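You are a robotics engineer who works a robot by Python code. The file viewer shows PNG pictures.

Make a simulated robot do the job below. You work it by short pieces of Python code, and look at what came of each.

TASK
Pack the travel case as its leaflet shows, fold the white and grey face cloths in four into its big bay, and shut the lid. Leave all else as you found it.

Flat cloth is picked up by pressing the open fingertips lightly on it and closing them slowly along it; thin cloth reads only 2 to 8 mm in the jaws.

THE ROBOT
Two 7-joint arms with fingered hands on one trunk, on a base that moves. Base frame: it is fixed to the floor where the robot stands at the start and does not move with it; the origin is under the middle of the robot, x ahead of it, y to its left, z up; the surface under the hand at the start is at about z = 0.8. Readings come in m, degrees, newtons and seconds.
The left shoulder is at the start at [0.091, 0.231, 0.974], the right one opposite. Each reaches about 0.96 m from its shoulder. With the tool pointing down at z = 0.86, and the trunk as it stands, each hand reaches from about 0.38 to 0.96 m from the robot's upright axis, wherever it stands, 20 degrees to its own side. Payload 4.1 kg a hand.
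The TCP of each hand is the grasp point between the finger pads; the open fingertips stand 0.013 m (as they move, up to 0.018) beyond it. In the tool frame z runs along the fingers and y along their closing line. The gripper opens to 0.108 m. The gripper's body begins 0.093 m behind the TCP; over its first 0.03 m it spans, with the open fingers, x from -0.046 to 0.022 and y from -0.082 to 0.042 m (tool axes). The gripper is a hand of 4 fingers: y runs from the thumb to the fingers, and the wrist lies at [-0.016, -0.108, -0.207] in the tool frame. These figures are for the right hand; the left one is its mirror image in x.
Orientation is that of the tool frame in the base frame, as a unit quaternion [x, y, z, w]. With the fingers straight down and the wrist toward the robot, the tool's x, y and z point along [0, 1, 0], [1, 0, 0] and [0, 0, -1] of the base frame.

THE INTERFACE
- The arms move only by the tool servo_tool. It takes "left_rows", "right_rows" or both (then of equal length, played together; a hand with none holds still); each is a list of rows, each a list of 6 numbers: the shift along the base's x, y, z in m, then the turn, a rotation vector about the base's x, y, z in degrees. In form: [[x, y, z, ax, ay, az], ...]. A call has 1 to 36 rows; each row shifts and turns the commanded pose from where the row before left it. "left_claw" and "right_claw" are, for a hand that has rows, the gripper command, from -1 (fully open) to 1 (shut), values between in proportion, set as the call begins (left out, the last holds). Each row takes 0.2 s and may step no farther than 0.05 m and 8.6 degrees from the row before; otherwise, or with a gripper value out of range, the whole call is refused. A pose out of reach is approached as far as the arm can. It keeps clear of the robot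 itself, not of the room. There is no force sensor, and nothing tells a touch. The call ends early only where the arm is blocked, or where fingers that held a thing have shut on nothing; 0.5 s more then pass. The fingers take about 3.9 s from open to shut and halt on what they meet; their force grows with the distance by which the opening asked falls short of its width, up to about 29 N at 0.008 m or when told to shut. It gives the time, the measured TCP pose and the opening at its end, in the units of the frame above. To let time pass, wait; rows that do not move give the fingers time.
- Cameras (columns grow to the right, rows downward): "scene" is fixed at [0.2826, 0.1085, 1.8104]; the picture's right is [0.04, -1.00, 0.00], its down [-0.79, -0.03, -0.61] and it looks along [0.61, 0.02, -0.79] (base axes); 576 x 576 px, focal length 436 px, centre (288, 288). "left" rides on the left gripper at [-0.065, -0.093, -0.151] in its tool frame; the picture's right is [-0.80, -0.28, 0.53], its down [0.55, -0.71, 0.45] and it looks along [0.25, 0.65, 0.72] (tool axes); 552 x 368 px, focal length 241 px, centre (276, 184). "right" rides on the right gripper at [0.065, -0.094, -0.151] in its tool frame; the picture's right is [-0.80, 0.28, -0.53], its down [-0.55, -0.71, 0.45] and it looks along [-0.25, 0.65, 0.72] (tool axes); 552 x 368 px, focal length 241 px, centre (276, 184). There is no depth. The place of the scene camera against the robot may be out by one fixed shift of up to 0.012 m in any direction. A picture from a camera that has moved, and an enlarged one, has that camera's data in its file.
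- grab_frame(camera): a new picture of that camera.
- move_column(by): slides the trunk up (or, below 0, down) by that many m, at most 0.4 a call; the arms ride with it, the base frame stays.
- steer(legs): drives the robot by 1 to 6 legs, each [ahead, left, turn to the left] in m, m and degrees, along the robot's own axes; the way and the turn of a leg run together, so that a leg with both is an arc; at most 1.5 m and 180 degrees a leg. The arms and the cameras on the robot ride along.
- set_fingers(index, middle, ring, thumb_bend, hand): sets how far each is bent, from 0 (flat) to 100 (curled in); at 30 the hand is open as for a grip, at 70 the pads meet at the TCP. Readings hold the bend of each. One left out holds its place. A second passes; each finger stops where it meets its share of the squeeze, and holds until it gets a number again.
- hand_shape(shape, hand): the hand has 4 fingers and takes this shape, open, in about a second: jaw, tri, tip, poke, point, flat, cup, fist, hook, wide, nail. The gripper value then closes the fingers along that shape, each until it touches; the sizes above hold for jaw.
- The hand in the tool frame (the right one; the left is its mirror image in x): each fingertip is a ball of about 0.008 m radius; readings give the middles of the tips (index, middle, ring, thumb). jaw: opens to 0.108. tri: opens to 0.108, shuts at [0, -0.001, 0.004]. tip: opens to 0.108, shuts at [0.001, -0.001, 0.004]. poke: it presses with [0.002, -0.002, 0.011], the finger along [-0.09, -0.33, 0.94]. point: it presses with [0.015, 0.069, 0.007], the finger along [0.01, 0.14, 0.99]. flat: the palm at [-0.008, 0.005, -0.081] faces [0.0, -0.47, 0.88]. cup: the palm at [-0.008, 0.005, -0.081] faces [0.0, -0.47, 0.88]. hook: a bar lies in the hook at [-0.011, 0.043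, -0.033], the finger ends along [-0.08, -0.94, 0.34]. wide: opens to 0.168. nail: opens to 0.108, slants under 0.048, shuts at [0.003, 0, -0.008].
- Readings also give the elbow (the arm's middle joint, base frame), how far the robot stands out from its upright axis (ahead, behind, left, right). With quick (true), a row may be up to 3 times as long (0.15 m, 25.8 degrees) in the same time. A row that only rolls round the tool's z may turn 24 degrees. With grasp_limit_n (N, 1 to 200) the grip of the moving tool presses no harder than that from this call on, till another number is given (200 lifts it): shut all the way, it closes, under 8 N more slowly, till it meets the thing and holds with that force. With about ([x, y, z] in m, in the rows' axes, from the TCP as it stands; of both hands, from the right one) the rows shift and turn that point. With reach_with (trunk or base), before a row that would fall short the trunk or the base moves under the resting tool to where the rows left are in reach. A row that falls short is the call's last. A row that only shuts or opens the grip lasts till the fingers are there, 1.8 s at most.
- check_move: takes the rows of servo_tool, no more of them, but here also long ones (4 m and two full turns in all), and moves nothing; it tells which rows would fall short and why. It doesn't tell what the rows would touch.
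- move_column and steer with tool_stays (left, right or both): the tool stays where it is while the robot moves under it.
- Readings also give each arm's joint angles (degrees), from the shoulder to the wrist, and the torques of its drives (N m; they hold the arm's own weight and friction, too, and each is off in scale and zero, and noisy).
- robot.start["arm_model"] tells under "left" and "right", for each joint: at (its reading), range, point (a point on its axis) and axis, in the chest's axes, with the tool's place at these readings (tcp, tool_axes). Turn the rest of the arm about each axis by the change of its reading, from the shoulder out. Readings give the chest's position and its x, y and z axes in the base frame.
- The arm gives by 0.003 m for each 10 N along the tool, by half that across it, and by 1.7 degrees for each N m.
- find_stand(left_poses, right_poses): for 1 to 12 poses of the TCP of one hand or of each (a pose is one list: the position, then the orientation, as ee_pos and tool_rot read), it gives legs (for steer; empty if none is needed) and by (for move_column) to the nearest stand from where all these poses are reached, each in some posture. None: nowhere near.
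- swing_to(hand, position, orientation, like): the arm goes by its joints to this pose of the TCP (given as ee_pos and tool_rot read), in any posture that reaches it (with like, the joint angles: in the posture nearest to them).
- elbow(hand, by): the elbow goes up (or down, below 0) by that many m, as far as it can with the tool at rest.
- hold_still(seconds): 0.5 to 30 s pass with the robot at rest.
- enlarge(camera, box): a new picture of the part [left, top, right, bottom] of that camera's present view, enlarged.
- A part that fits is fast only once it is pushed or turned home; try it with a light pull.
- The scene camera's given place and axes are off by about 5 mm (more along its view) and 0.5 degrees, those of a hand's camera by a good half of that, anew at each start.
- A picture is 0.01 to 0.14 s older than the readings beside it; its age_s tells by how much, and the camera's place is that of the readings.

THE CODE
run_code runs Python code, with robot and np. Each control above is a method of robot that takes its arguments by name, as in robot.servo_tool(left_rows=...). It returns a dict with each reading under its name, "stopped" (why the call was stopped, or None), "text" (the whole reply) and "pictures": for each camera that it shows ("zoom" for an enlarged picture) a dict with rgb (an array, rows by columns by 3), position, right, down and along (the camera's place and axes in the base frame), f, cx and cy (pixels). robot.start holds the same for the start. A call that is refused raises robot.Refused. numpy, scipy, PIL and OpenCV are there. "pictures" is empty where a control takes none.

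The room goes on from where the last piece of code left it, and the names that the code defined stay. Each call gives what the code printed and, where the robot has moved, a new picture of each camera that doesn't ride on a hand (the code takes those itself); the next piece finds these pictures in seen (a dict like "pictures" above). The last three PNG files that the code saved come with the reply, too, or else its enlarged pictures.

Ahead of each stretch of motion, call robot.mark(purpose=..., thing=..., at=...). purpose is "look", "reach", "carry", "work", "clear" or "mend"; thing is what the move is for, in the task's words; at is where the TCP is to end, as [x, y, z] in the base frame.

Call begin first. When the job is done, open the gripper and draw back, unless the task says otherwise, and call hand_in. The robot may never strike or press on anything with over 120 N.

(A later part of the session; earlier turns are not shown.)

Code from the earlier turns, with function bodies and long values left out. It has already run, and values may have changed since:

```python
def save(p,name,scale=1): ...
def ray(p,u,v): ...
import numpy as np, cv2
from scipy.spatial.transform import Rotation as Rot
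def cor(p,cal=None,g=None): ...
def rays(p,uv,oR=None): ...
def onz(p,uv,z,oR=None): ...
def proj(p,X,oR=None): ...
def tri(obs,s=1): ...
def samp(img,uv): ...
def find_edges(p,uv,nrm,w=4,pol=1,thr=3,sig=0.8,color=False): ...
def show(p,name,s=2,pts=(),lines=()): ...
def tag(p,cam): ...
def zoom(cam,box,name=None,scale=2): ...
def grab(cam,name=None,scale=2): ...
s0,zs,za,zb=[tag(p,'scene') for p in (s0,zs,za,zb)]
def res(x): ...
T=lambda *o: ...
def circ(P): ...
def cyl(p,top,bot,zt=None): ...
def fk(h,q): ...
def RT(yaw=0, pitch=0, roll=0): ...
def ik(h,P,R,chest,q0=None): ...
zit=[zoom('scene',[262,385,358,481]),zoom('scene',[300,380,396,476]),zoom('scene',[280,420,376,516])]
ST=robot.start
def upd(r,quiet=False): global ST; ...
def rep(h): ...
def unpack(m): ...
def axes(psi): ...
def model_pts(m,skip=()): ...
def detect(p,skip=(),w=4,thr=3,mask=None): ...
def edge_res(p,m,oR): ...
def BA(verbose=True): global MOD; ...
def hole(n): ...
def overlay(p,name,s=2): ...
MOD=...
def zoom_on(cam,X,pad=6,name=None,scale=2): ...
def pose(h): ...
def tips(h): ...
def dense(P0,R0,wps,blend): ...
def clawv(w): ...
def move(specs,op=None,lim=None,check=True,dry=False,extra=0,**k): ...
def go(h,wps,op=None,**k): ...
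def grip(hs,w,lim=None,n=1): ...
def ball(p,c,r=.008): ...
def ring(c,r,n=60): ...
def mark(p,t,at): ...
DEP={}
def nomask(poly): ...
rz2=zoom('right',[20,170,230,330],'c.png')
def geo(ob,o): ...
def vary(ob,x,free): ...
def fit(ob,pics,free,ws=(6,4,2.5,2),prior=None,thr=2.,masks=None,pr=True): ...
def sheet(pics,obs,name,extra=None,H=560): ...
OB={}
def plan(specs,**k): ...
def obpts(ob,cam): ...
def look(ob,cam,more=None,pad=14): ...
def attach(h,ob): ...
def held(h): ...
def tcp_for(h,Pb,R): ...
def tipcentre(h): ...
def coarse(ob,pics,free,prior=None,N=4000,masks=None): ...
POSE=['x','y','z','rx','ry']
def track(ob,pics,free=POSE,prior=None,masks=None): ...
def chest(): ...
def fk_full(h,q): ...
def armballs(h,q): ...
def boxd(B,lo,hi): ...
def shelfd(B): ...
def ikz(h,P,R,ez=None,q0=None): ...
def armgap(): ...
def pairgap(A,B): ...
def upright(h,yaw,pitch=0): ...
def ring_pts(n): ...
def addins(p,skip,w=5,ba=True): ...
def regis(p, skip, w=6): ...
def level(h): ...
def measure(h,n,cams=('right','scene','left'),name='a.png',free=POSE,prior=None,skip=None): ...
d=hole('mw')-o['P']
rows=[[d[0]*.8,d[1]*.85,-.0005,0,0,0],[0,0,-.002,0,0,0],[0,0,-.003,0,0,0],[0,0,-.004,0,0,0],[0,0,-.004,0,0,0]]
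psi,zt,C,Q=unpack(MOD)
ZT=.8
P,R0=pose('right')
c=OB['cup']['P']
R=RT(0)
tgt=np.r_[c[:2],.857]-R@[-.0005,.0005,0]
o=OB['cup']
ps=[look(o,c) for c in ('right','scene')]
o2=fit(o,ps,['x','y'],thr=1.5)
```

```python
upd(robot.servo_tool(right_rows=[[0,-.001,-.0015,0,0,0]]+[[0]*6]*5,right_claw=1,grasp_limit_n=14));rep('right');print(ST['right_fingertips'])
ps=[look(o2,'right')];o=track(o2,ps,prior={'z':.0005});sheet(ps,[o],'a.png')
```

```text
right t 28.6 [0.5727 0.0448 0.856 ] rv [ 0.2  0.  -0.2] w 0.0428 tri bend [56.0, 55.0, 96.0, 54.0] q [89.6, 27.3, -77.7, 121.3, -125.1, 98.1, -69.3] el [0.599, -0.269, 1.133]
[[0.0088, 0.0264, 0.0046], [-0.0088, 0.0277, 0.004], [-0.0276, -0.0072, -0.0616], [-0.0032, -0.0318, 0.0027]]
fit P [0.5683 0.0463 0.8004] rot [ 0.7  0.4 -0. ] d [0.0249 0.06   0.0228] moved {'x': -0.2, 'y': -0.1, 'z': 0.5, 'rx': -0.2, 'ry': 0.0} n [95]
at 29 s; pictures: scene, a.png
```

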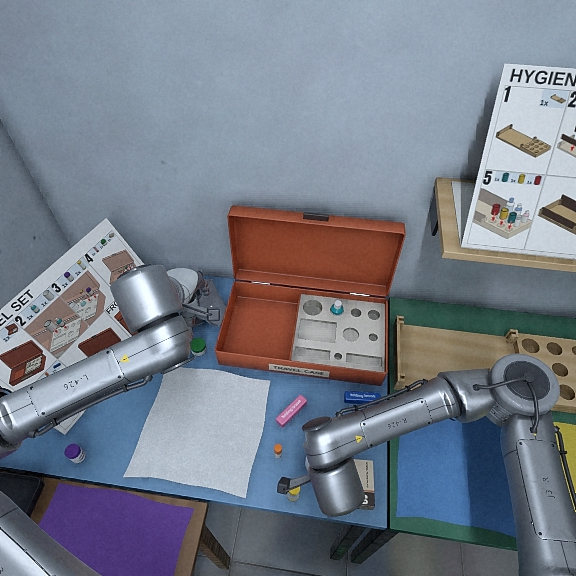

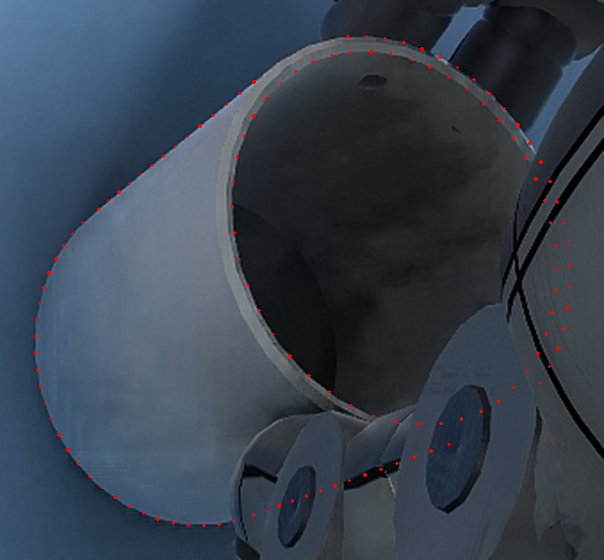

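```python
attach('right',o)
def carry(h,n,thing,yaw=-8,hov=.005,via=None,R=None,clear=.892):
    H_=hole(n);R=upright(h,yaw) if R is None else R;P,_=pose(h);o=held(h)
    mark('carry',thing,tcp_for(h,H_-[0,0,DEP[n]],R))
    w1=P+[0,0,clear-o['P'][2]];w3=tcp_for(h,H_+[0,0,hov],R)
    wps=[(w1,None)]+(via or [])+[(tcp_for(h,np.r_[H_[:2],clear],R),R),(w3,R)]
    go(h,wps,blend=.025);print('shelf',shelfd(armballs(h,ST[h+'_joint angles'])).round(3),'armgap',armgap().round(3))
carry('right','cup','cup',yaw=-6,clear=.888)
o=measure('right','cup',skip=('cup','mw'))
```

```text
right t 32.6 [0.9633 0.0566 0.9096] rv [-0.7 -0.2 -5.7] w 0.0408 tri bend [56.0, 56.0, 100.0, 55.0] q [93.7, 12.0, -70.6, 29.7, -117.3, 65.4, -133.6] el [0.594, -0.163, 1.134]
   err mm [-0.1  0.1 -0.5]
shelf 0.075 armgap 0.18
regis 117 [-0.01 -0.01 -0.01] [-0.  -0.1 -0. ] 0.09
regis 325 [ 0.02 -0.    0.03] [-0.1 -0.   0.1] 0.08
fit P [0.9595 0.0578 0.8526] rot [ 0.8  0.7 -5.5] d [0.0249 0.06   0.0228] moved {'x': 0.5, 'y': 0.1, 'z': -1.1, 'rx': 0.2, 'ry': 0.1} n [101, 82, 94]
offset mm [-0.   0.1  3.1] tilt deg [ 0.7 -0.8] yaw -5.5
at 33 s; pictures: scene, a.png
```

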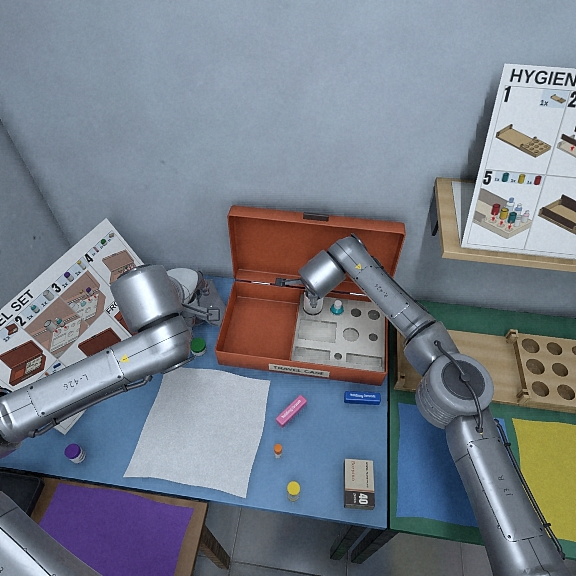

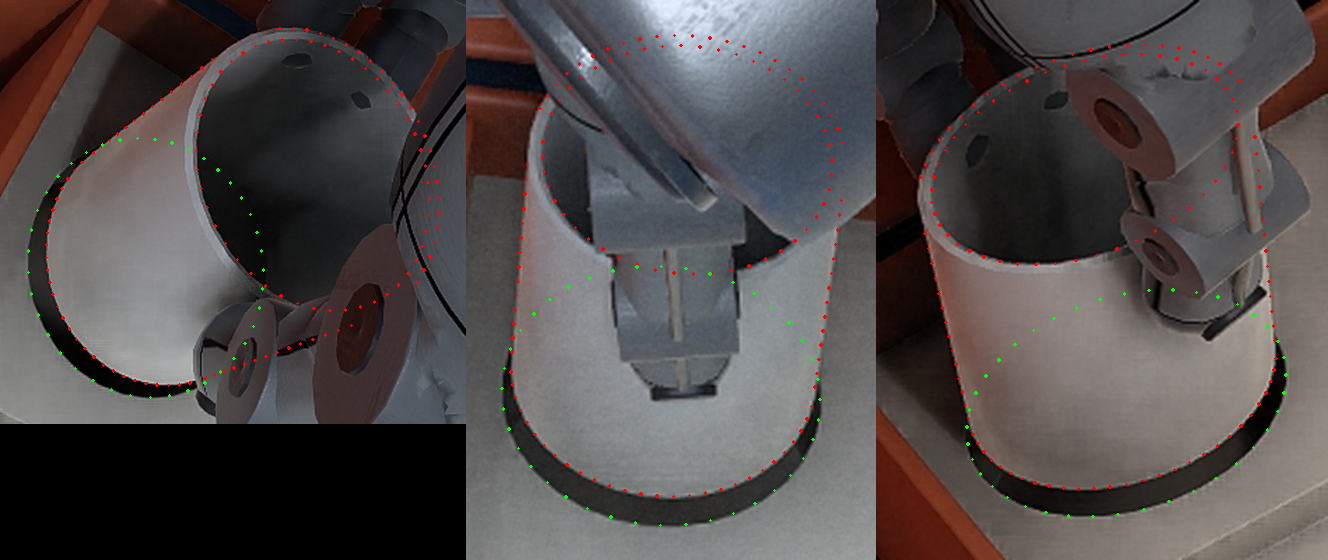

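```python
def insert(h,n,o,short=.0005,gain=.85,v=.007):
    P,R=pose(h);H_=hole(n);d=H_-o['P'];a=o['R'][:2,2]*DEP[n]*.5
    z1=min(-.0005,d[2]+.002);tot=d[2]-DEP[n]+short
    rows=[[d[0]*gain,d[1]*gain,z1,0,0,0],[0,0,-.002,0,0,0],[0,0,-.003,0,0,0]];rem=tot-z1+.005;k=int(np.ceil(-rem/v))
    rows+=[[-a[0]/k,-a[1]/k,rem/k,0,0,0]]*k
    upd(robot.servo_tool(**{h+'_rows':[[float(x) for x in r] for r in rows]}));rep(h);print('   z err mm',round((pose(h)[0][2]-P[2]-tot)*1000,1))
def release(h,w,centre=True,n=4):
    P,R=pose(h);o=held(h);top=o['P']+o['R'][:,2]*((P[2]-o['P'][2]));s=((top-P)@R[:,1])*R[:,1]*(1 if centre else 0)
    upd(robot.servo_tool(**{h+'_rows':[[float(s[0]/3),float(s[1]/3),0,0,0,0]]*3+[[0]*6]*(n-3),h+'_claw':clawv(w)}));rep(h);print('   tips',ST[h+'_fingertips'])
    return o
def seated(o,n,cams=('right','scene','left'),free=POSE):
    ps=[look(o,c,ring_pts(n)) for c in cams];o=track(o,ps,free,prior={k:.0015 for k in free});sheet(ps,[o],'a.png')
    print('offset mm',((o['P']-hole(n)+[0,0,DEP[n]])*1000).round(1),'tilt',np.degrees(o['R'][:2,2]).round(1),'yaw',np.degrees(np.arctan2(o['R'][1,0],o['R'][0,0])).round(1));OB[n]=o;return o
insert('right','cup',o)
o=held('right');ps=[look(o,c,ring_pts('cup')) for c in ('right','left')];o=track(o,ps);print((o['P']-hole('cup'))*1000)
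if o['P'][2]<hole('cup')[2]-.02:
    o=release('right',.056);seated(o,'cup')
else: sheet(ps,[o],'a.png')
zp=zoom('scene',[40,415,110,485],'b.png',1.2)
```

```text
right t 34.5 [0.9629 0.0557 0.8796] rv [-0.7 -0.2 -5.7] w 0.0408 tri bend [56.0, 56.0, 100.0, 55.0] q [91.6, 11.3, -71.7, 29.7, -118.1, 63.3, -132.5] el [0.594, -0.162, 1.118]
   z err mm -0.5
fit P [0.9601 0.0567 0.823 ] rot [ 0.6 -0.4 -5.5] d [0.0249 0.06   0.0228] moved {'x': 0.0, 'y': 0.6, 'z': 0.4, 'rx': 0.4, 'ry': -0.3} n [71, 75]
[  0.635   -1.068  -26.5512]
right t 35.8 [0.96   0.0562 0.8799] rv [-0.7 -0.2 -5.7] w 0.0561 tri bend [50.0, 49.0, 97.0, 49.0] q [91.6, 11.9, -72.0, 31.2, -118.3, 63.8, -131.4] el [0.595, -0.166, 1.119]
   tips [[0.0104, 0.0346, 0.0045], [-0.0088, 0.0361, 0.0046], [-0.0264, -0.0084, -0.0628], [-0.0036, -0.0367, 0.0031]]
fit P [0.9591 0.0569 0.8214] rot [ 0.  -0.3 -5.5] d [0.0249 0.06   0.0228] moved {'x': 0.1, 'y': 0.1, 'z': 0.1, 'rx': -0.0, 'ry': -0.0} n [78, 85, 74]
offset mm [-0.4 -0.8 -1.2] tilt [-0.3  0. ] yaw -5.5
at 36 s; pictures: scene, a.png, b.png
```

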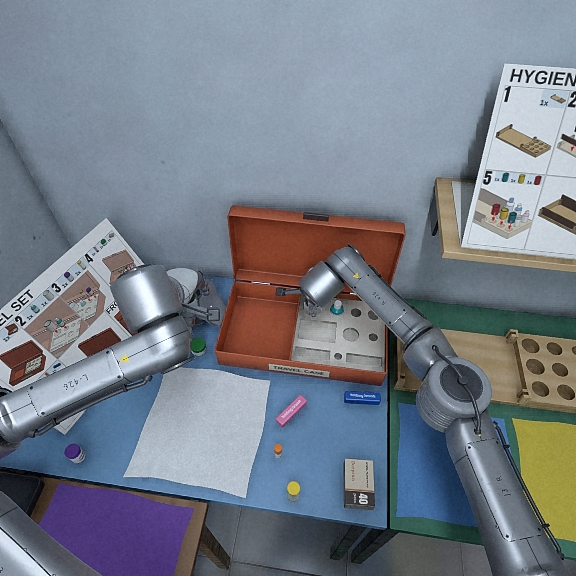

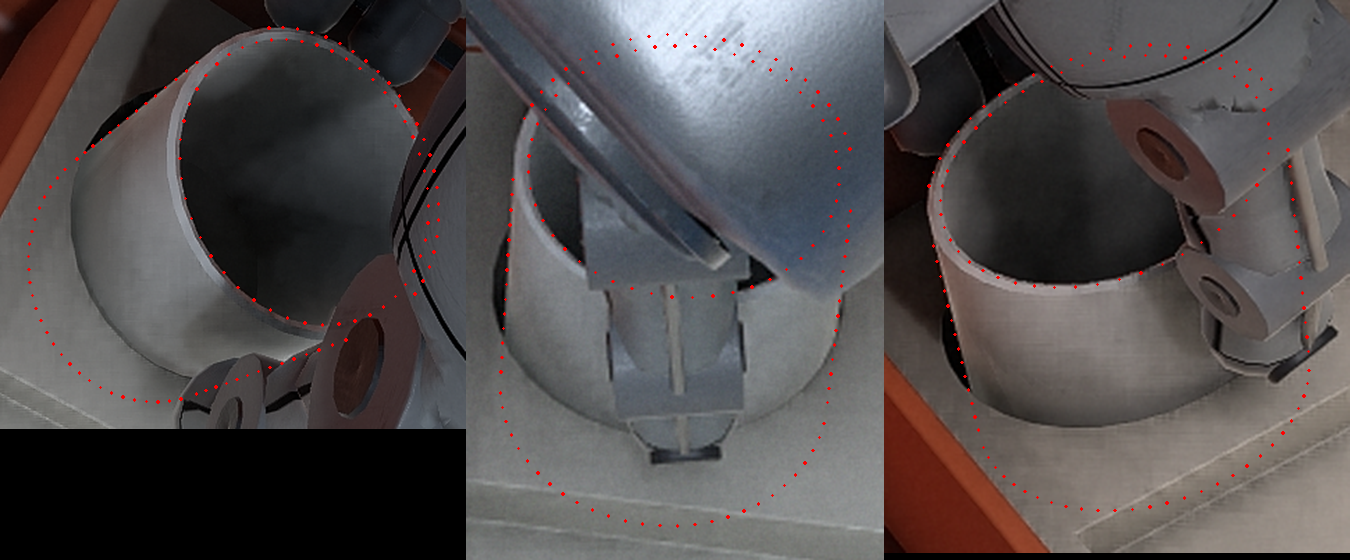

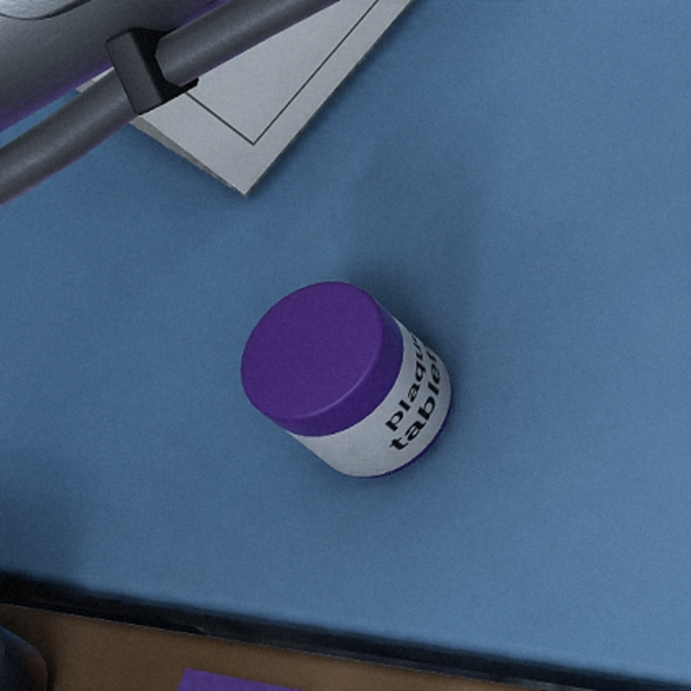

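```python
zy=zoom('scene',[268,465,318,515]);save(zy,'b.png',1.2)
OB['yel']=dict(kind='lathe',P=np.array([.5035,.0955,ZT]),R=np.eye(3),d=np.array([.0131,.058,.051]),
  f=lambda d:([(d[0],d[1]-.0005,'back'),(d[0],d[2],'front'),(d[0],.001,'front')],[(d[0],d[2],d[1]-.001)]))
OB['yel']=fit(OB['yel'],[zy],['x','y',0,1,2],ws=(12,8,5,3))
print(cyl(zp,np.array([(241,372),(335,281),(385,335),(290,425)])/1.2*2,np.array([(365,477),(440,430)])/1.2*2))
OB['pur']=dict(kind='lathe',P=np.array([.562,.572,ZT]),R=np.eye(3),d=np.array([.015,.045,.031,.004]),
  f=lambda d:([(d[0],d[1]-.0007,'back'),(d[0],d[2],'front'),(d[0],d[3],'front')],[(d[0],.005,d[1]-.002)]))
sheet([zy],[OB['yel']],'a.png')
```

```text
fit P [0.5047 0.0953 0.8   ] rot [0. 0. 0.] d [0.013  0.0544 0.0537] moved {'x': 1.2, 'y': -0.2, 0: -0.1, 1: -3.6, 2: 2.7} n [108]
[0.5644 0.5771 0.0152 0.8399]
at 36 s; pictures: b.png, a.png
```

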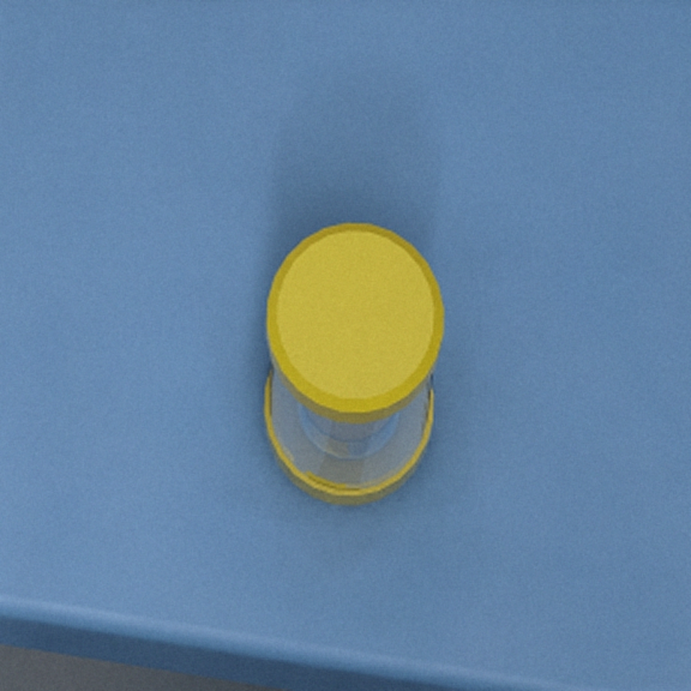

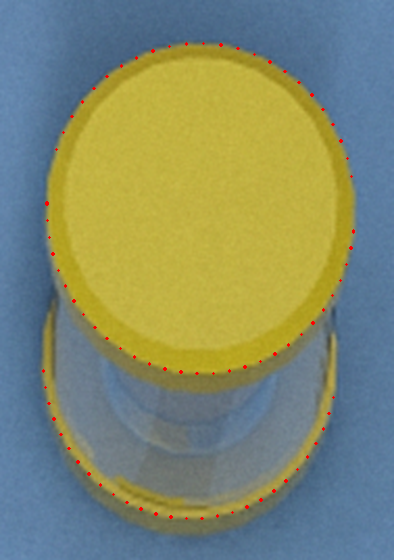

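```python
def leave_to(h,thing0,thing,tgt,R,op,lift=.035,via=None,hov=.04,**k):
    P,R0=pose(h);mark('reach',thing,tgt)
    go(h,[(P+[0,0,lift],R0)]+(via or [])+[(np.array(tgt)+[0,0,hov+.02],R),(np.array(tgt)+[0,0,hov],R)],op=op,blend=.025,**k)
P,R0=pose('right');mark('clear','cup',P+[0,0,.03])
go('right',[(P+[0,0,.026],R0)],v=.02)
R=RT(15);tgt=np.array([.5035,.0955,.856])+R@[0,.002,0];mark('reach','yellow sand timer',tgt)
go('right',[(P+[-.03,0,.045],R0),(tgt+[.02,0,.065],R),(tgt+[0,0,.036],R)],op=.044,blend=.03)
o=dict(OB['yel']);o['P']=np.array([.5035,.0955,ZT]);o['d']=np.array([.013,.058,.052])
py=look(o,'right',pad=20);sheet([py],[o],'a.png')
```

```text
right t 36.7 [0.96   0.0565 0.9062] rv [-0.7 -0.2 -5.7] w 0.0558 tri bend [49.0, 49.0, 95.0, 49.0] q [93.5, 12.7, -71.4, 31.5, -117.2, 65.6, -132.3] el [0.595, -0.167, 1.133]
   err mm [0.  0.3 0.3]
right t 40.5 [0.5055 0.0959 0.8915] rv [ 0.   0.2 14.7] w 0.0439 tri bend [54.0, 54.0, 95.0, 53.0] q [95.3, 20.1, -73.9, 124.7, -120.9, 97.6, -72.8] el [0.598, -0.211, 1.159]
   err mm [ 0.1 -0.1 -0.5]
at 41 s; pictures: scene, a.png
```

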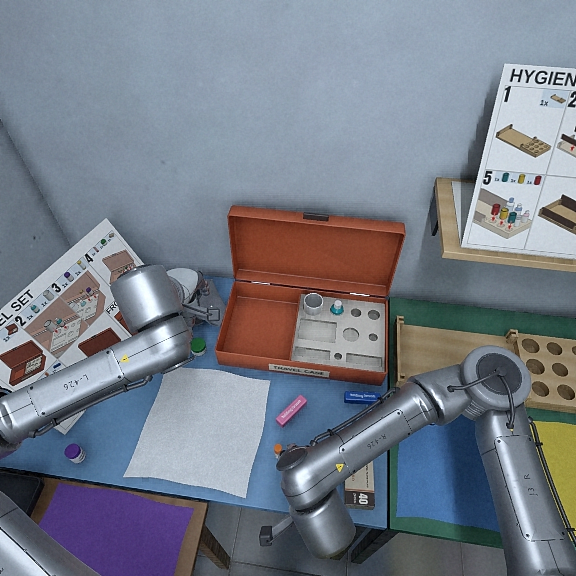

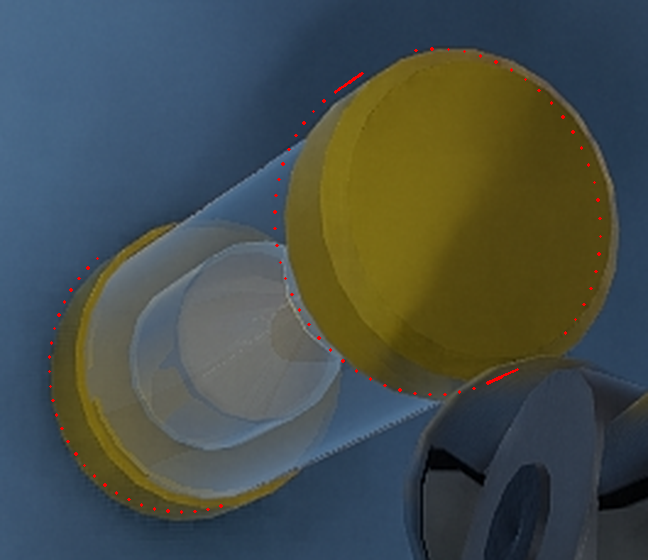

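```python
o['d']=np.array([.013,.060,.054,.006,.012]);o['P']=np.array([.5030,.0955,ZT])
o['f']=lambda d:([(d[0],d[1]-.0005,'back'),(d[0],d[2],'front'),(d[0],.0003,'front'),(d[0],d[3],'front')],[(d[4],.014,.042)])
o=coarse(o,[zy,py],['x','y',1,2,3,4],prior={4:.0004,3:.0007,'x':.001,'y':.001,1:.0015,2:.0015});o=fit(o,[zy,py],['x','y',0,1,2,3,4],ws=(3,2),thr=1.);sheet([zy,py],[o],'a.png');OB['yel']=o
def take(h,o,R,dz=.0075,lim=12,off=(-.0005,-.002),v=.02,top=None):
    top=o['P'][2]+o['d'][1] if top is None else top;s=1 if h=='right' else -1
    tgt=np.r_[o['P'][:2],top-dz+.0036]-R@[off[0]*s,off[1],0]
    go(h,[(tgt,R)],v=v);grip(h,0,lim=lim)
```

```text
fit P [0.5031 0.095  0.8   ] rot [0. 0. 0.] d [0.0128 0.061  0.0531 0.0068 0.012 ] moved {'x': -0.3, 'y': 0.0, 0: -0.2, 1: 1.7, 2: -0.1, 3: 0.4, 4: -0.1} n [96, 127]
at 41 s; pictures: a.png
```

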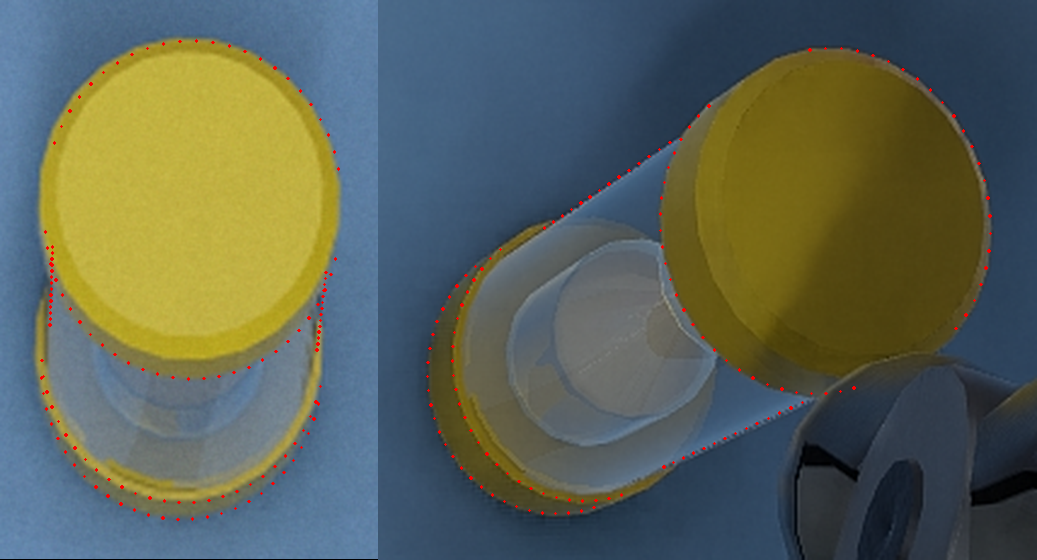

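```python
take('right',o,RT(15),dz=.011)
ps=[look(o,'right',pad=20)];o=track(o,ps,prior={'z':.0005});sheet(ps,[o],'a.png')
```

```text
right t 41.6 [0.5052 0.0962 0.8532] rv [ 0.4 -0.2 15.3] w 0.0439 tri bend [54.0, 54.0, 95.0, 53.0] q [92.1, 18.7, -77.9, 125.1, -126.5, 96.5, -71.5] el [0.6, -0.208, 1.131]
   err mm [ 0.3  0.2 -0.4]
right t 43.7 [0.5052 0.0962 0.8535] rv [ 0.4 -0.2 15.3] w 0.019 tri bend [66.0, 65.0, 98.0, 61.0] q [92.1, 18.7, -77.9, 125.1, -126.5, 96.5, -71.5] el [0.6, -0.208, 1.131]
   tips [[0.01, 0.0121, 0.004], [-0.01, 0.0154, 0.0037], [-0.0271, -0.006, -0.0648], [-0.0013, -0.0201, 0.0032]]
fit P [0.503  0.0932 0.8   ] rot [-1.7 -0.2  0. ] d [0.0128 0.061  0.0531 0.0068 0.012 ] moved {'x': 0.2, 'y': -0.2, 'z': -0.2, 'rx': -0.3, 'ry': -0.0} n [110]
at 44 s; pictures: scene, a.png
```

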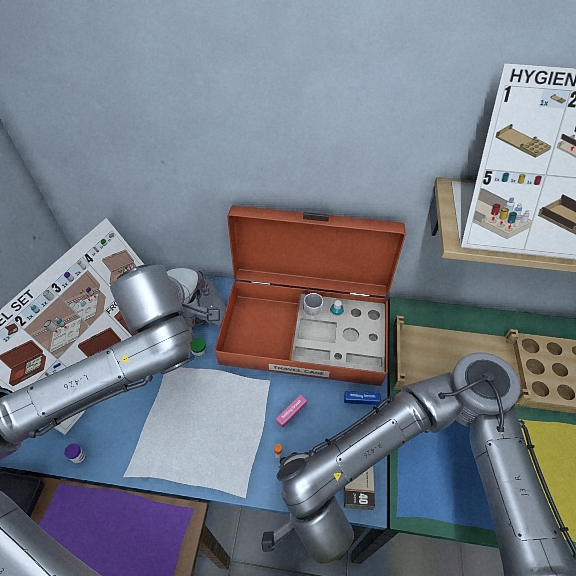

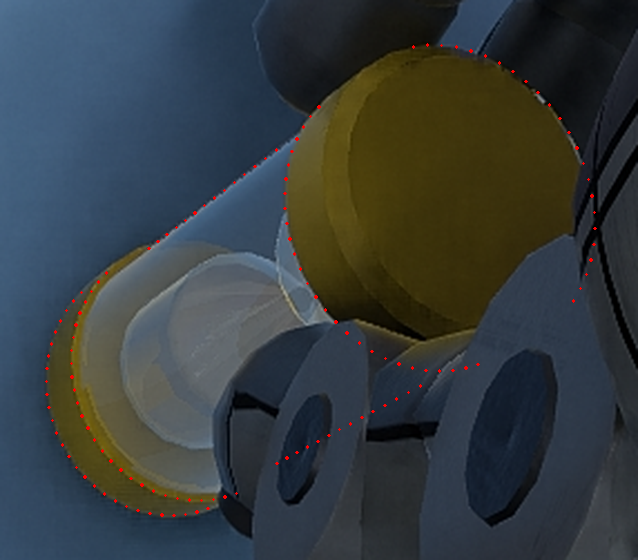

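```python
attach('right',o);R=upright('right',-22);H_=hole('yel');P,_=pose('right')
wps=[(P+[0,0,.082],None),(tcp_for('right',[.78,-.015,.884],R),R),(tcp_for('right',np.r_[H_[:2],.866],R),R),(tcp_for('right',H_+[0,0,.005],R),R)]
cl=[[round(float(shelfd(armballs('right',ikz('right',w[0],R,ez)[0]))),3) for ez in (1.08,1.12,1.16)] for w in wps[1:]];print(cl)
if min(min(c) for c in cl)>.012:
    mark('carry','yellow sand timer',tcp_for('right',H_-[0,0,DEP['yel']],R))
    go('right',wps,blend=.025);print('shelf',shelfd(armballs('right',ST['right_joint angles'])))
    o=measure('right','yel',skip=('cup','mw','yel'))
```

```text
[[0.119, 0.115, 0.114], [0.031, 0.021, 0.01], [0.039, 0.029, 0.017]]
at 44 s; pictures: none, as the robot has not moved
```

```python
R=upright('right',-28)
wps=[(P+[0,0,.082],None),(tcp_for('right',[.80,-.015,.884],R),R),(tcp_for('right',np.r_[H_[:2]+[-.012,.002],.861],R),R),(tcp_for('right',H_+[0,0,.005],R),R)]
cl=[[round(float(shelfd(armballs('right',ikz('right',w[0],R,ez)[0]))),3) for ez in (1.08,1.12,1.16)] for w in wps[1:]];print(cl)
if min(min(c) for c in cl)>.015:
    mark('carry','yellow sand timer',tcp_for('right',H_-[0,0,DEP['yel']],R))
    go('right',wps,blend=.025);print('shelf',shelfd(armballs('right',ST['right_joint angles'])))
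    o=measure('right','yel',skip=('cup','mw','yel'))
```

```text
[[0.109, 0.104, 0.104], [0.039, 0.028, 0.021], [0.042, 0.03, 0.02]]
right t 48.3 [ 0.9504 -0.0584  0.9081] rv [  1.7  -0.9 -28.1] w 0.0184 tri bend [66.0, 64.0, 100.0, 60.0] q [90.7, 26.3, -73.1, 49.0, -122.4, 77.3, -107.5] el [0.599, -0.26, 1.14]
   err mm [ 0.1 -0.2  0. ]
shelf 0.023436022449155235
regis 100 [-0.01  0.01  0.  ] [-0.4 -0.4 -0.1] 0.11
regis 284 [ 0.02 -0.    0.02] [-0.2  0.   0.1] 0.08
fit P [ 0.9455 -0.0572  0.8491] rot [  2.4   4.7 -43.3] d [0.0128 0.061  0.0531 0.0068 0.012 ] moved {'x': 0.1, 'y': 0.0, 'z': 0.2, 'rx': 0.1, 'ry': -0.5} n [85, 82, 74]
offset mm [-2.1  0.4 -0.4] tilt deg [ 3.4 -3.9] yaw -43.3
at 48 s; pictures: scene, a.png
```

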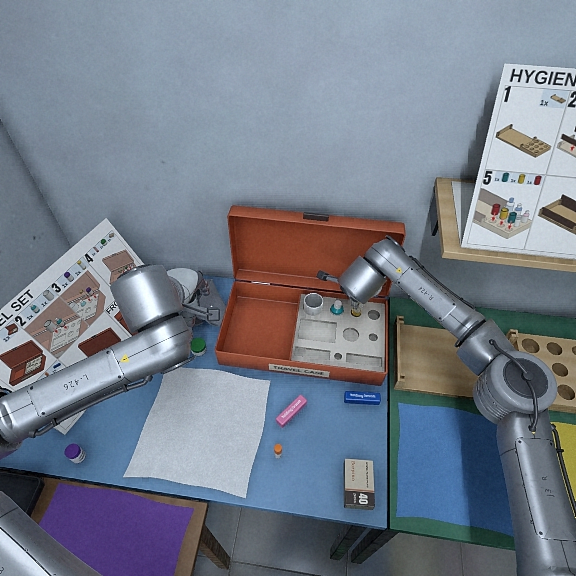

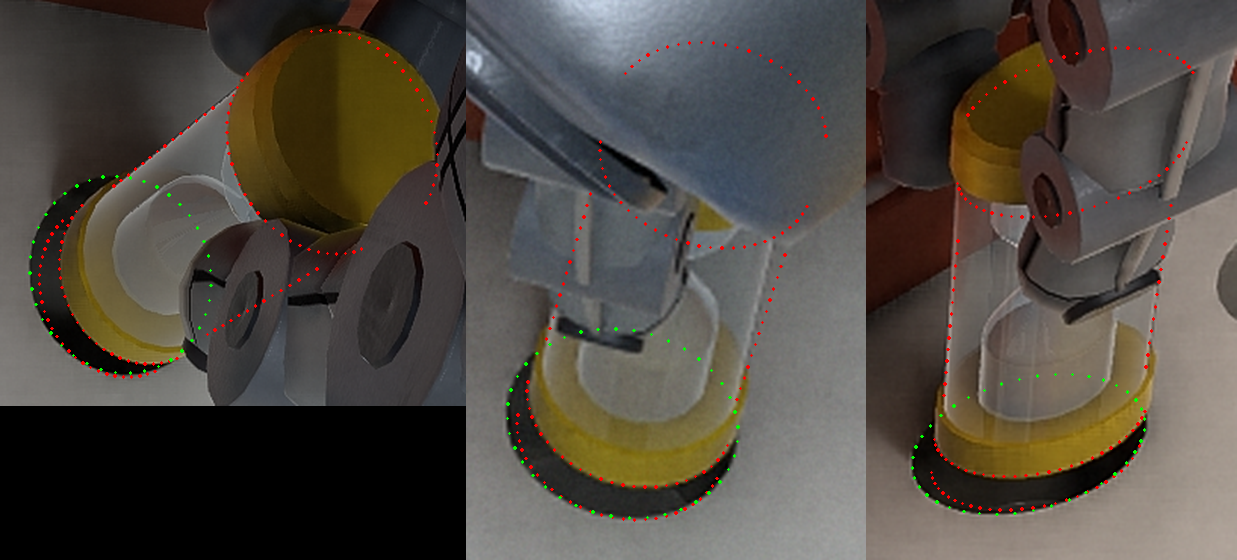

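```python
o=dict(o);o['P']=hole('yel')+[0,-.001,.005];o['R']=np.eye(3);attach('right',o)
ZP={'z':.0005,'x':.002,'y':.002,'rx':.0015,'ry':.0015}
o=measure('right','yel',prior=ZP)
```

```text
fit P [ 0.9461 -0.0581  0.8558] rot [-0.4  0.5  0. ] d [0.0128 0.061  0.0531 0.0068 0.012 ] moved {'x': -0.1, 'y': -0.0, 'z': -0.0, 'rx': -0.0, 'ry': 0.4} n [103, 84, 87]
offset mm [-1.5 -0.5  6.2] tilt deg [0.5 0.4] yaw -0.0
at 48 s; pictures: a.png
```

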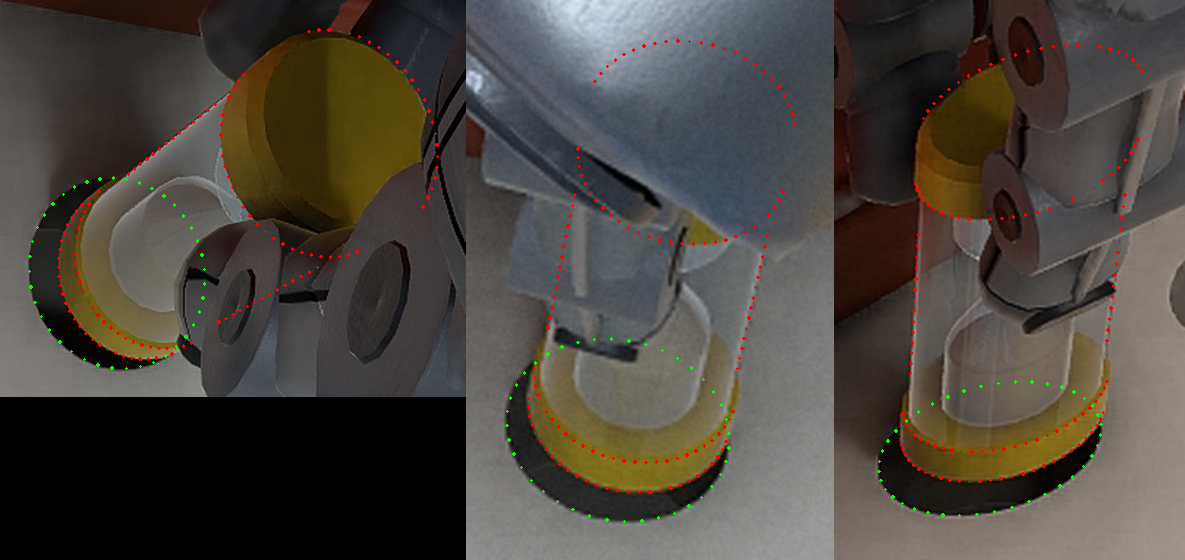

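```python
def home(h,n,o,w,cams,free=POSE,short=.0005,centre=True):
    insert(h,n,o,short=short)
    o=held(h);ps=[look(o,c,ring_pts(n)) for c in cams];o=track(o,ps,free,prior={k:.0015 for k in free});print('depth mm',((o['P']-hole(n))*1000).round(1),'of',DEP[n])
    if o['P'][2]<hole(n)[2]-DEP[n]+short+.003:
        o=release(h,w,centre=centre);seated(o,n,free=free)
    else: sheet(ps,[o],'a.png')
home('right','yel',o,.036,('right','left'))
# the leaflet and the far-left items, for the left hand's way
zl3=zoom('scene',[0,210,180,480],'b.png',2)
```

```text
right t 50.2 [ 0.951  -0.0583  0.8752] rv [  1.7  -0.9 -28.1] w 0.019 tri bend [67.0, 65.0, 100.0, 60.0] q [88.6, 25.2, -74.2, 48.5, -123.5, 75.0, -106.1] el [0.6, -0.258, 1.123]
   z err mm -0.1
fit P [ 0.9488 -0.0587  0.8201] rot [ 0.3 -0.   0. ] d [0.0128 0.061  0.0531 0.0068 0.012 ] moved {'x': 1.0, 'y': -0.9, 'z': -0.1, 'rx': -0.8, 'ry': -1.0} n [54, 48]
depth mm [  1.3  -1.1 -29.4] of 0.027100000000000013
right t 51.5 [ 0.9479 -0.0563  0.8751] rv [  1.7  -0.9 -28.1] w 0.0371 tri bend [55.0, 56.0, 97.0, 56.0] q [88.6, 25.4, -74.3, 49.3, -123.5, 75.4, -105.5] el [0.6, -0.258, 1.124]
   tips [[0.0097, 0.0269, 0.004], [-0.0101, 0.026, 0.0045], [-0.0269, -0.0063, -0.0645], [-0.0015, -0.0265, 0.0027]]
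fit P [ 0.9477 -0.0574  0.8206] rot [ 0.6 -0.1  0. ] d [0.0128 0.061  0.0531 0.0068 0.012 ] moved {'x': 0.3, 'y': 0.4, 'z': -0.4, 'rx': 0.4, 'ry': -0.3} n [71, 52, 38]
offset mm [ 0.1  0.2 -1.9] tilt [-0.1 -0.6] yaw 0.0
at 52 s; pictures: scene, a.png, b.png
```

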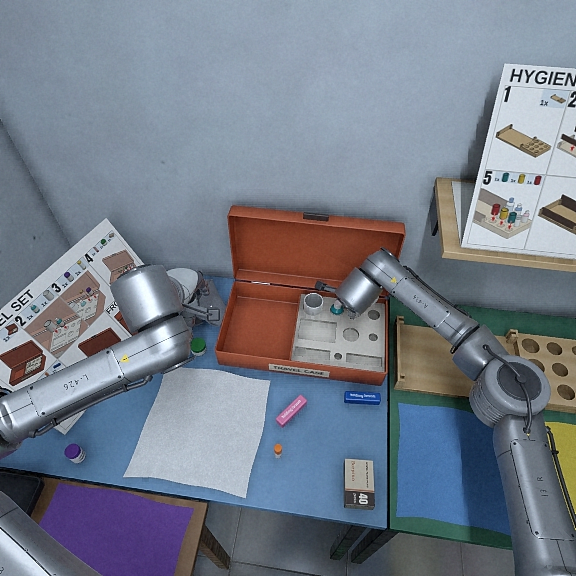

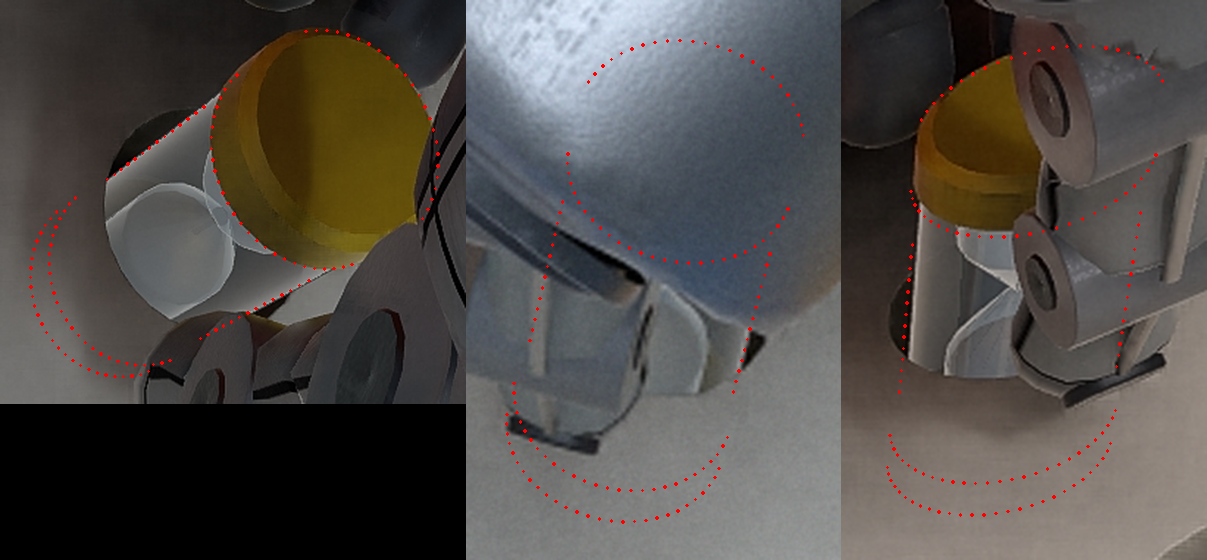

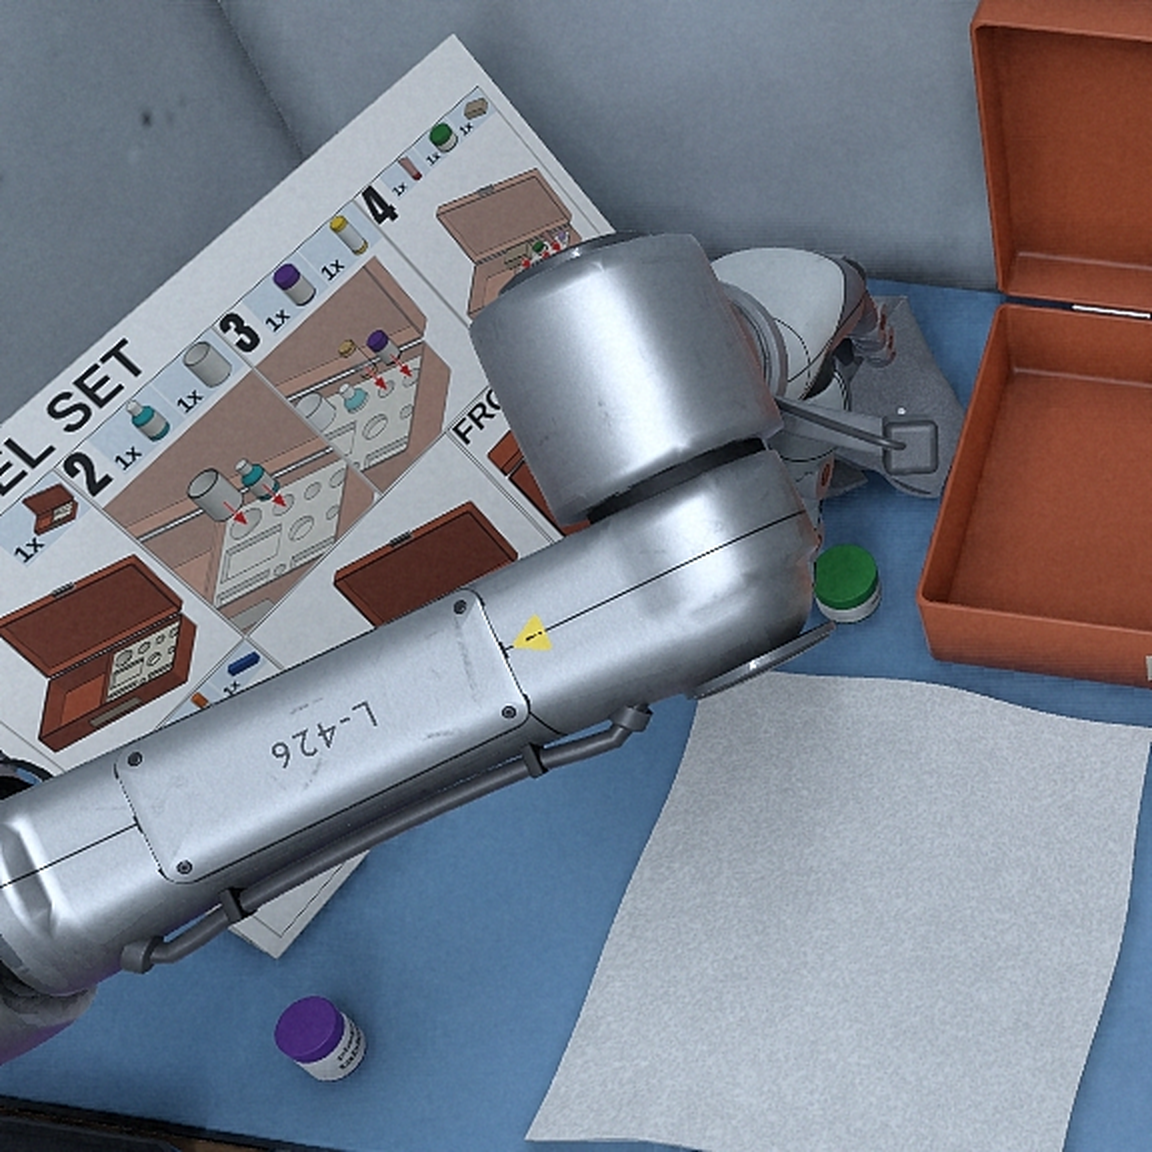

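```python
A_=onz(s0,np.array([131,868])/2,.802);B_=onz(s0,np.array([345,627])/2,.802)
e=(B_-A_)/np.linalg.norm(B_-A_);nb=np.array([-e[1],e[0],0]);o_,d_=rays(s0,np.array([213,436])/2);Tp=o_+d_*((B_-o_)@e)/(d_@e)
up=(Tp-B_)/np.linalg.norm(Tp-B_);LN=np.cross(e,up);print(A_,B_,Tp,np.linalg.norm(B_-A_),np.linalg.norm(Tp-B_),np.degrees(np.arccos(up[2])),LN)
LEAF=(A_.copy(),e.copy(),up.copy(),LN.copy(),np.linalg.norm(B_-A_),np.linalg.norm(Tp-B_))
print('top-left',A_+up*LEAF[5],'back foot',onz(s0,np.array([14,796])/2,.802))
def leafd(B):
    A,e,up,n,W,H=LEAF;X=B[:,:3]-A;a=X@e;b=X@up;c=X@n
    return (np.sqrt((a-np.clip(a,0,W))**2+(b-np.clip(b,0,H))**2+c**2)-B[:,3]).min()
OB['pur']['P']=np.array([.5645,.577,ZT]);OB['pur']['d']=np.array([.015,.041,.028,.004])
o=coarse(OB['pur'],[zp],['x','y',1,2]);OB['pur']=fit(o,[zp],['x','y',0,1,2],ws=(4,3,2));sheet([zp],[OB['pur']],'a.png')
for P_,ys in (([.564,.577,.84],(-20,0,20)),([.585,.755,.85],(0,20,40,60))):
  for y in ys:
    for ez in (1.1,1.2):
        q,e_=ikz('left',np.array(P_),RT(y),ez);B=armballs('left',q);print(P_,y,q.round(0),round(e_,1),'elbow',fk_full('left',q)[0][3].round(2),'leaf',leafd(B).round(3))
qr,_=ikz('right',np.array([.66,-.26,.98]),RT(25),1.15);ql,_=ikz('left',np.r_[hole('pur')[:2],.9],RT(-6),1.1);print(qr.round(0),pairgap(armballs('right',qr),armballs('left',ql)),shelfd(armballs('right',qr)))
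```

```text
[0.6121 0.6227 0.802 ] [0.9562 0.4446 0.802 ] [1.0091 0.5467 1.1063] 0.38746445458681195 0.3253202033323179 20.70362739549392 [-0.43   -0.8307  0.3535]
top-left [0.665  0.7248 1.1063] back foot [0.6929 0.7943 0.802 ]
fit P [0.5632 0.5748 0.8   ] rot [0. 0. 0.] d [0.0148 0.0459 0.033  0.004 ] moved {'x': -0.2, 'y': -0.3, 0: -0.2, 1: 1.5, 2: -0.3} n [106]
[0.564, 0.577, 0.84] -20 [ 128.  127. -147.  119.   93.  -37.  -11.] 0.1 elbow [0.14 0.61 1.15] leaf 0.057
[0.564, 0.577, 0.84] -20 [ 104.  121. -130.  120.  100.  -28.  -13.] 0.0 elbow [0.16 0.6  1.2 ] leaf 0.057
[0.564, 0.577, 0.84] 0 [ 120.  127. -147.  125.   61.  -33.   32.] 0.1 elbow [0.13 0.6  1.16] leaf 0.05
[0.564, 0.577, 0.84] 0 [  99.  122. -133.  126.   58.  -25.   40.] 0.0 elbow [0.15 0.6  1.2 ] leaf 0.049
[0.564, 0.577, 0.84] 20 [ 114.  124. -147.  129.   38.  -40.   71.] 0.1 elbow [0.14 0.6  1.18] leaf 0.043
[0.564, 0.577, 0.84] 20 [  99.  121. -136.  129.   35.  -36.   76.] 0.0 elbow [0.16 0.6  1.2 ] leaf 0.043
[0.585, 0.755, 0.85] 0 [ 118.  112. -147.   87.  128.  -29.  -29.] 0.1 elbow [0.22 0.61 1.21] leaf 0.067
[0.585, 0.755, 0.85] 0 [ 118.  112. -147.   86.  128.  -29.  -29.] 0.0 elbow [0.22 0.61 1.21] leaf 0.067
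[0.585, 0.755, 0.85] 20 [ 116.  116. -147.   98.   81.  -25.   28.] 0.1 elbow [0.19 0.61 1.2 ] leaf 0.069
[0.585, 0.755, 0.85] 20 [ 113.  116. -144.   98.   81.  -25.   29.] 0.0 elbow [0.19 0.61 1.2 ] leaf 0.069
[0.585, 0.755, 0.85] 40 [ 113.  116. -147.  102.   56.  -33.   70.] 0.1 elbow [0.19 0.61 1.2 ] leaf 0.069
[0.585, 0.755, 0.85] 40 [ 112.  116. -147.  102.   56.  -33.   70.] 0.0 elbow [0.19 0.61 1.2 ] leaf 0.069
[0.585, 0.755, 0.85] 60 [ 111.  112. -147.  104.   51.  -46.   95.] 0.0 elbow [0.22 0.61 1.21] leaf 0.049
[0.585, 0.755, 0.85] 60 [ 111.  112. -147.  104.   51.  -46.   95.] 0.0 elbow [0.22 0.61 1.21] leaf 0.049
[  60.   85.  -44.  117.  -94.   64. -155.] 0.10943742574702976 0.14800495360207822
at 52 s; pictures: a.png
```

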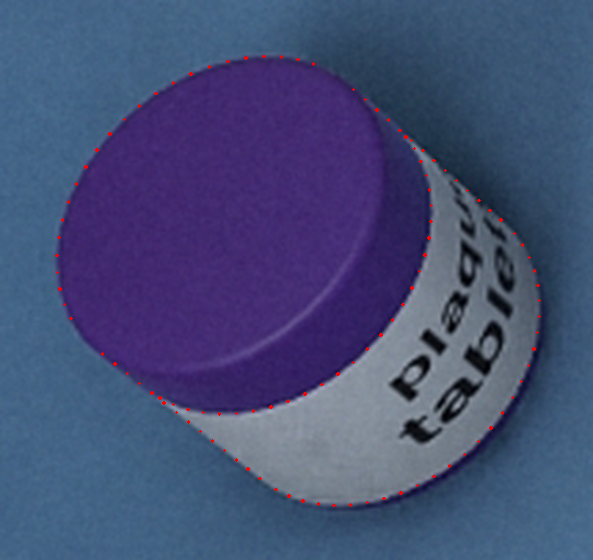

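```python
def simulate(specs,ez={},**k):
    rows,end=plan(specs,**k);n=len(next(iter(rows.values())));Bs={};out={}
    for h in('left','right'):
        q=np.array(ST[h+'_joint angles']);P,R=pose(h);L=[];em=0;z0=ST[h+'_elbow'][2]
        if h not in rows: Bs[h]=[armballs(h,q)]*n;continue
        for i,r in enumerate(rows[h]):
            P=P+r[:3];R=Rot.from_rotvec(np.radians(r[3:])).as_matrix()@R
            q,e=ikz(h,P,R,z0+(ez[h]-z0)*(i+1)/n if h in ez else None,q);em=max(em,e);L.append(armballs(h,q))
        Bs[h]=L;print(h,'n',n,'ikerr',round(em,1),'shelf',round(min(shelfd(B) for B in L),3),'leaf',round(min(leafd(B) for B in L),3),'lowest',round(min((B[:,2]-B[:,3])[:-6].min() for B in L),3),'q',q.round(0))
    print('arms gap',round(min(pairgap(a,b) for a,b in zip(Bs['left'],Bs['right'])),3))
P,R0=pose('right');c=OB['pur']['P'];RL=RT(-5)
sp={'right':[(P+[0,0,.032],R0),(np.array([.82,-.09,.925]),RT(-15)),(np.array([.64,-.24,.98]),RT(10))],
    'left':[(np.array([.60,.47,1.02]),RT(-3)),(np.r_[c[:2],.93]+[.001,-.005,0],RL),(np.r_[c[:2],.885]+[.002,0,0],RL)]}
simulate(sp,ez={'right':1.14},blend=.02)
mark('reach','purple jar of plaque tablets',np.r_[c[:2],.842])
upd(robot.hand_shape(shape='tri',hand='left'))
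move(sp,op={'left':.048},blend=.02)
o=OB['pur'];pl=look(o,'left',pad=24);sheet([pl],[o],'a.png');grab('left','b.png')
```

```text
left n 13 ikerr 0.0 shelf 0.429 leaf 0.069 lowest 1.008 q [ 62. 123. -91. 127.  80. -22.  24.]
right n 13 ikerr 0.0 shelf 0.027 leaf 0.447 lowest 1.009 q [  62.   80.  -40.  125. -105.   78. -130.]
arms gap 0.268
right t 56.3 [ 0.6408 -0.2406  0.9801] rv [-0.2 -0.2  9.9] w 0.0364 tri bend [56.0, 56.0, 95.0, 56.0] q [81.5, 86.0, -65.4, 125.4, -103.1, 66.9, -126.0] el [0.38, -0.569, 1.207]
   err mm [ 0.8 -0.6  0.1]
left t 56.3 [0.5637 0.5739 0.8865] rv [-0.2  0.  -4.9] w 0.0459 tri bend [53.0, 52.0, 95.0, 53.0] q [58.3, 123.3, -87.9, 127.6, 80.3, -20.6, 24.2] el [0.152, 0.584, 1.258]
   err mm [-1.5 -0.9  1.5]
at 56 s; pictures: scene, a.png, b.png
```

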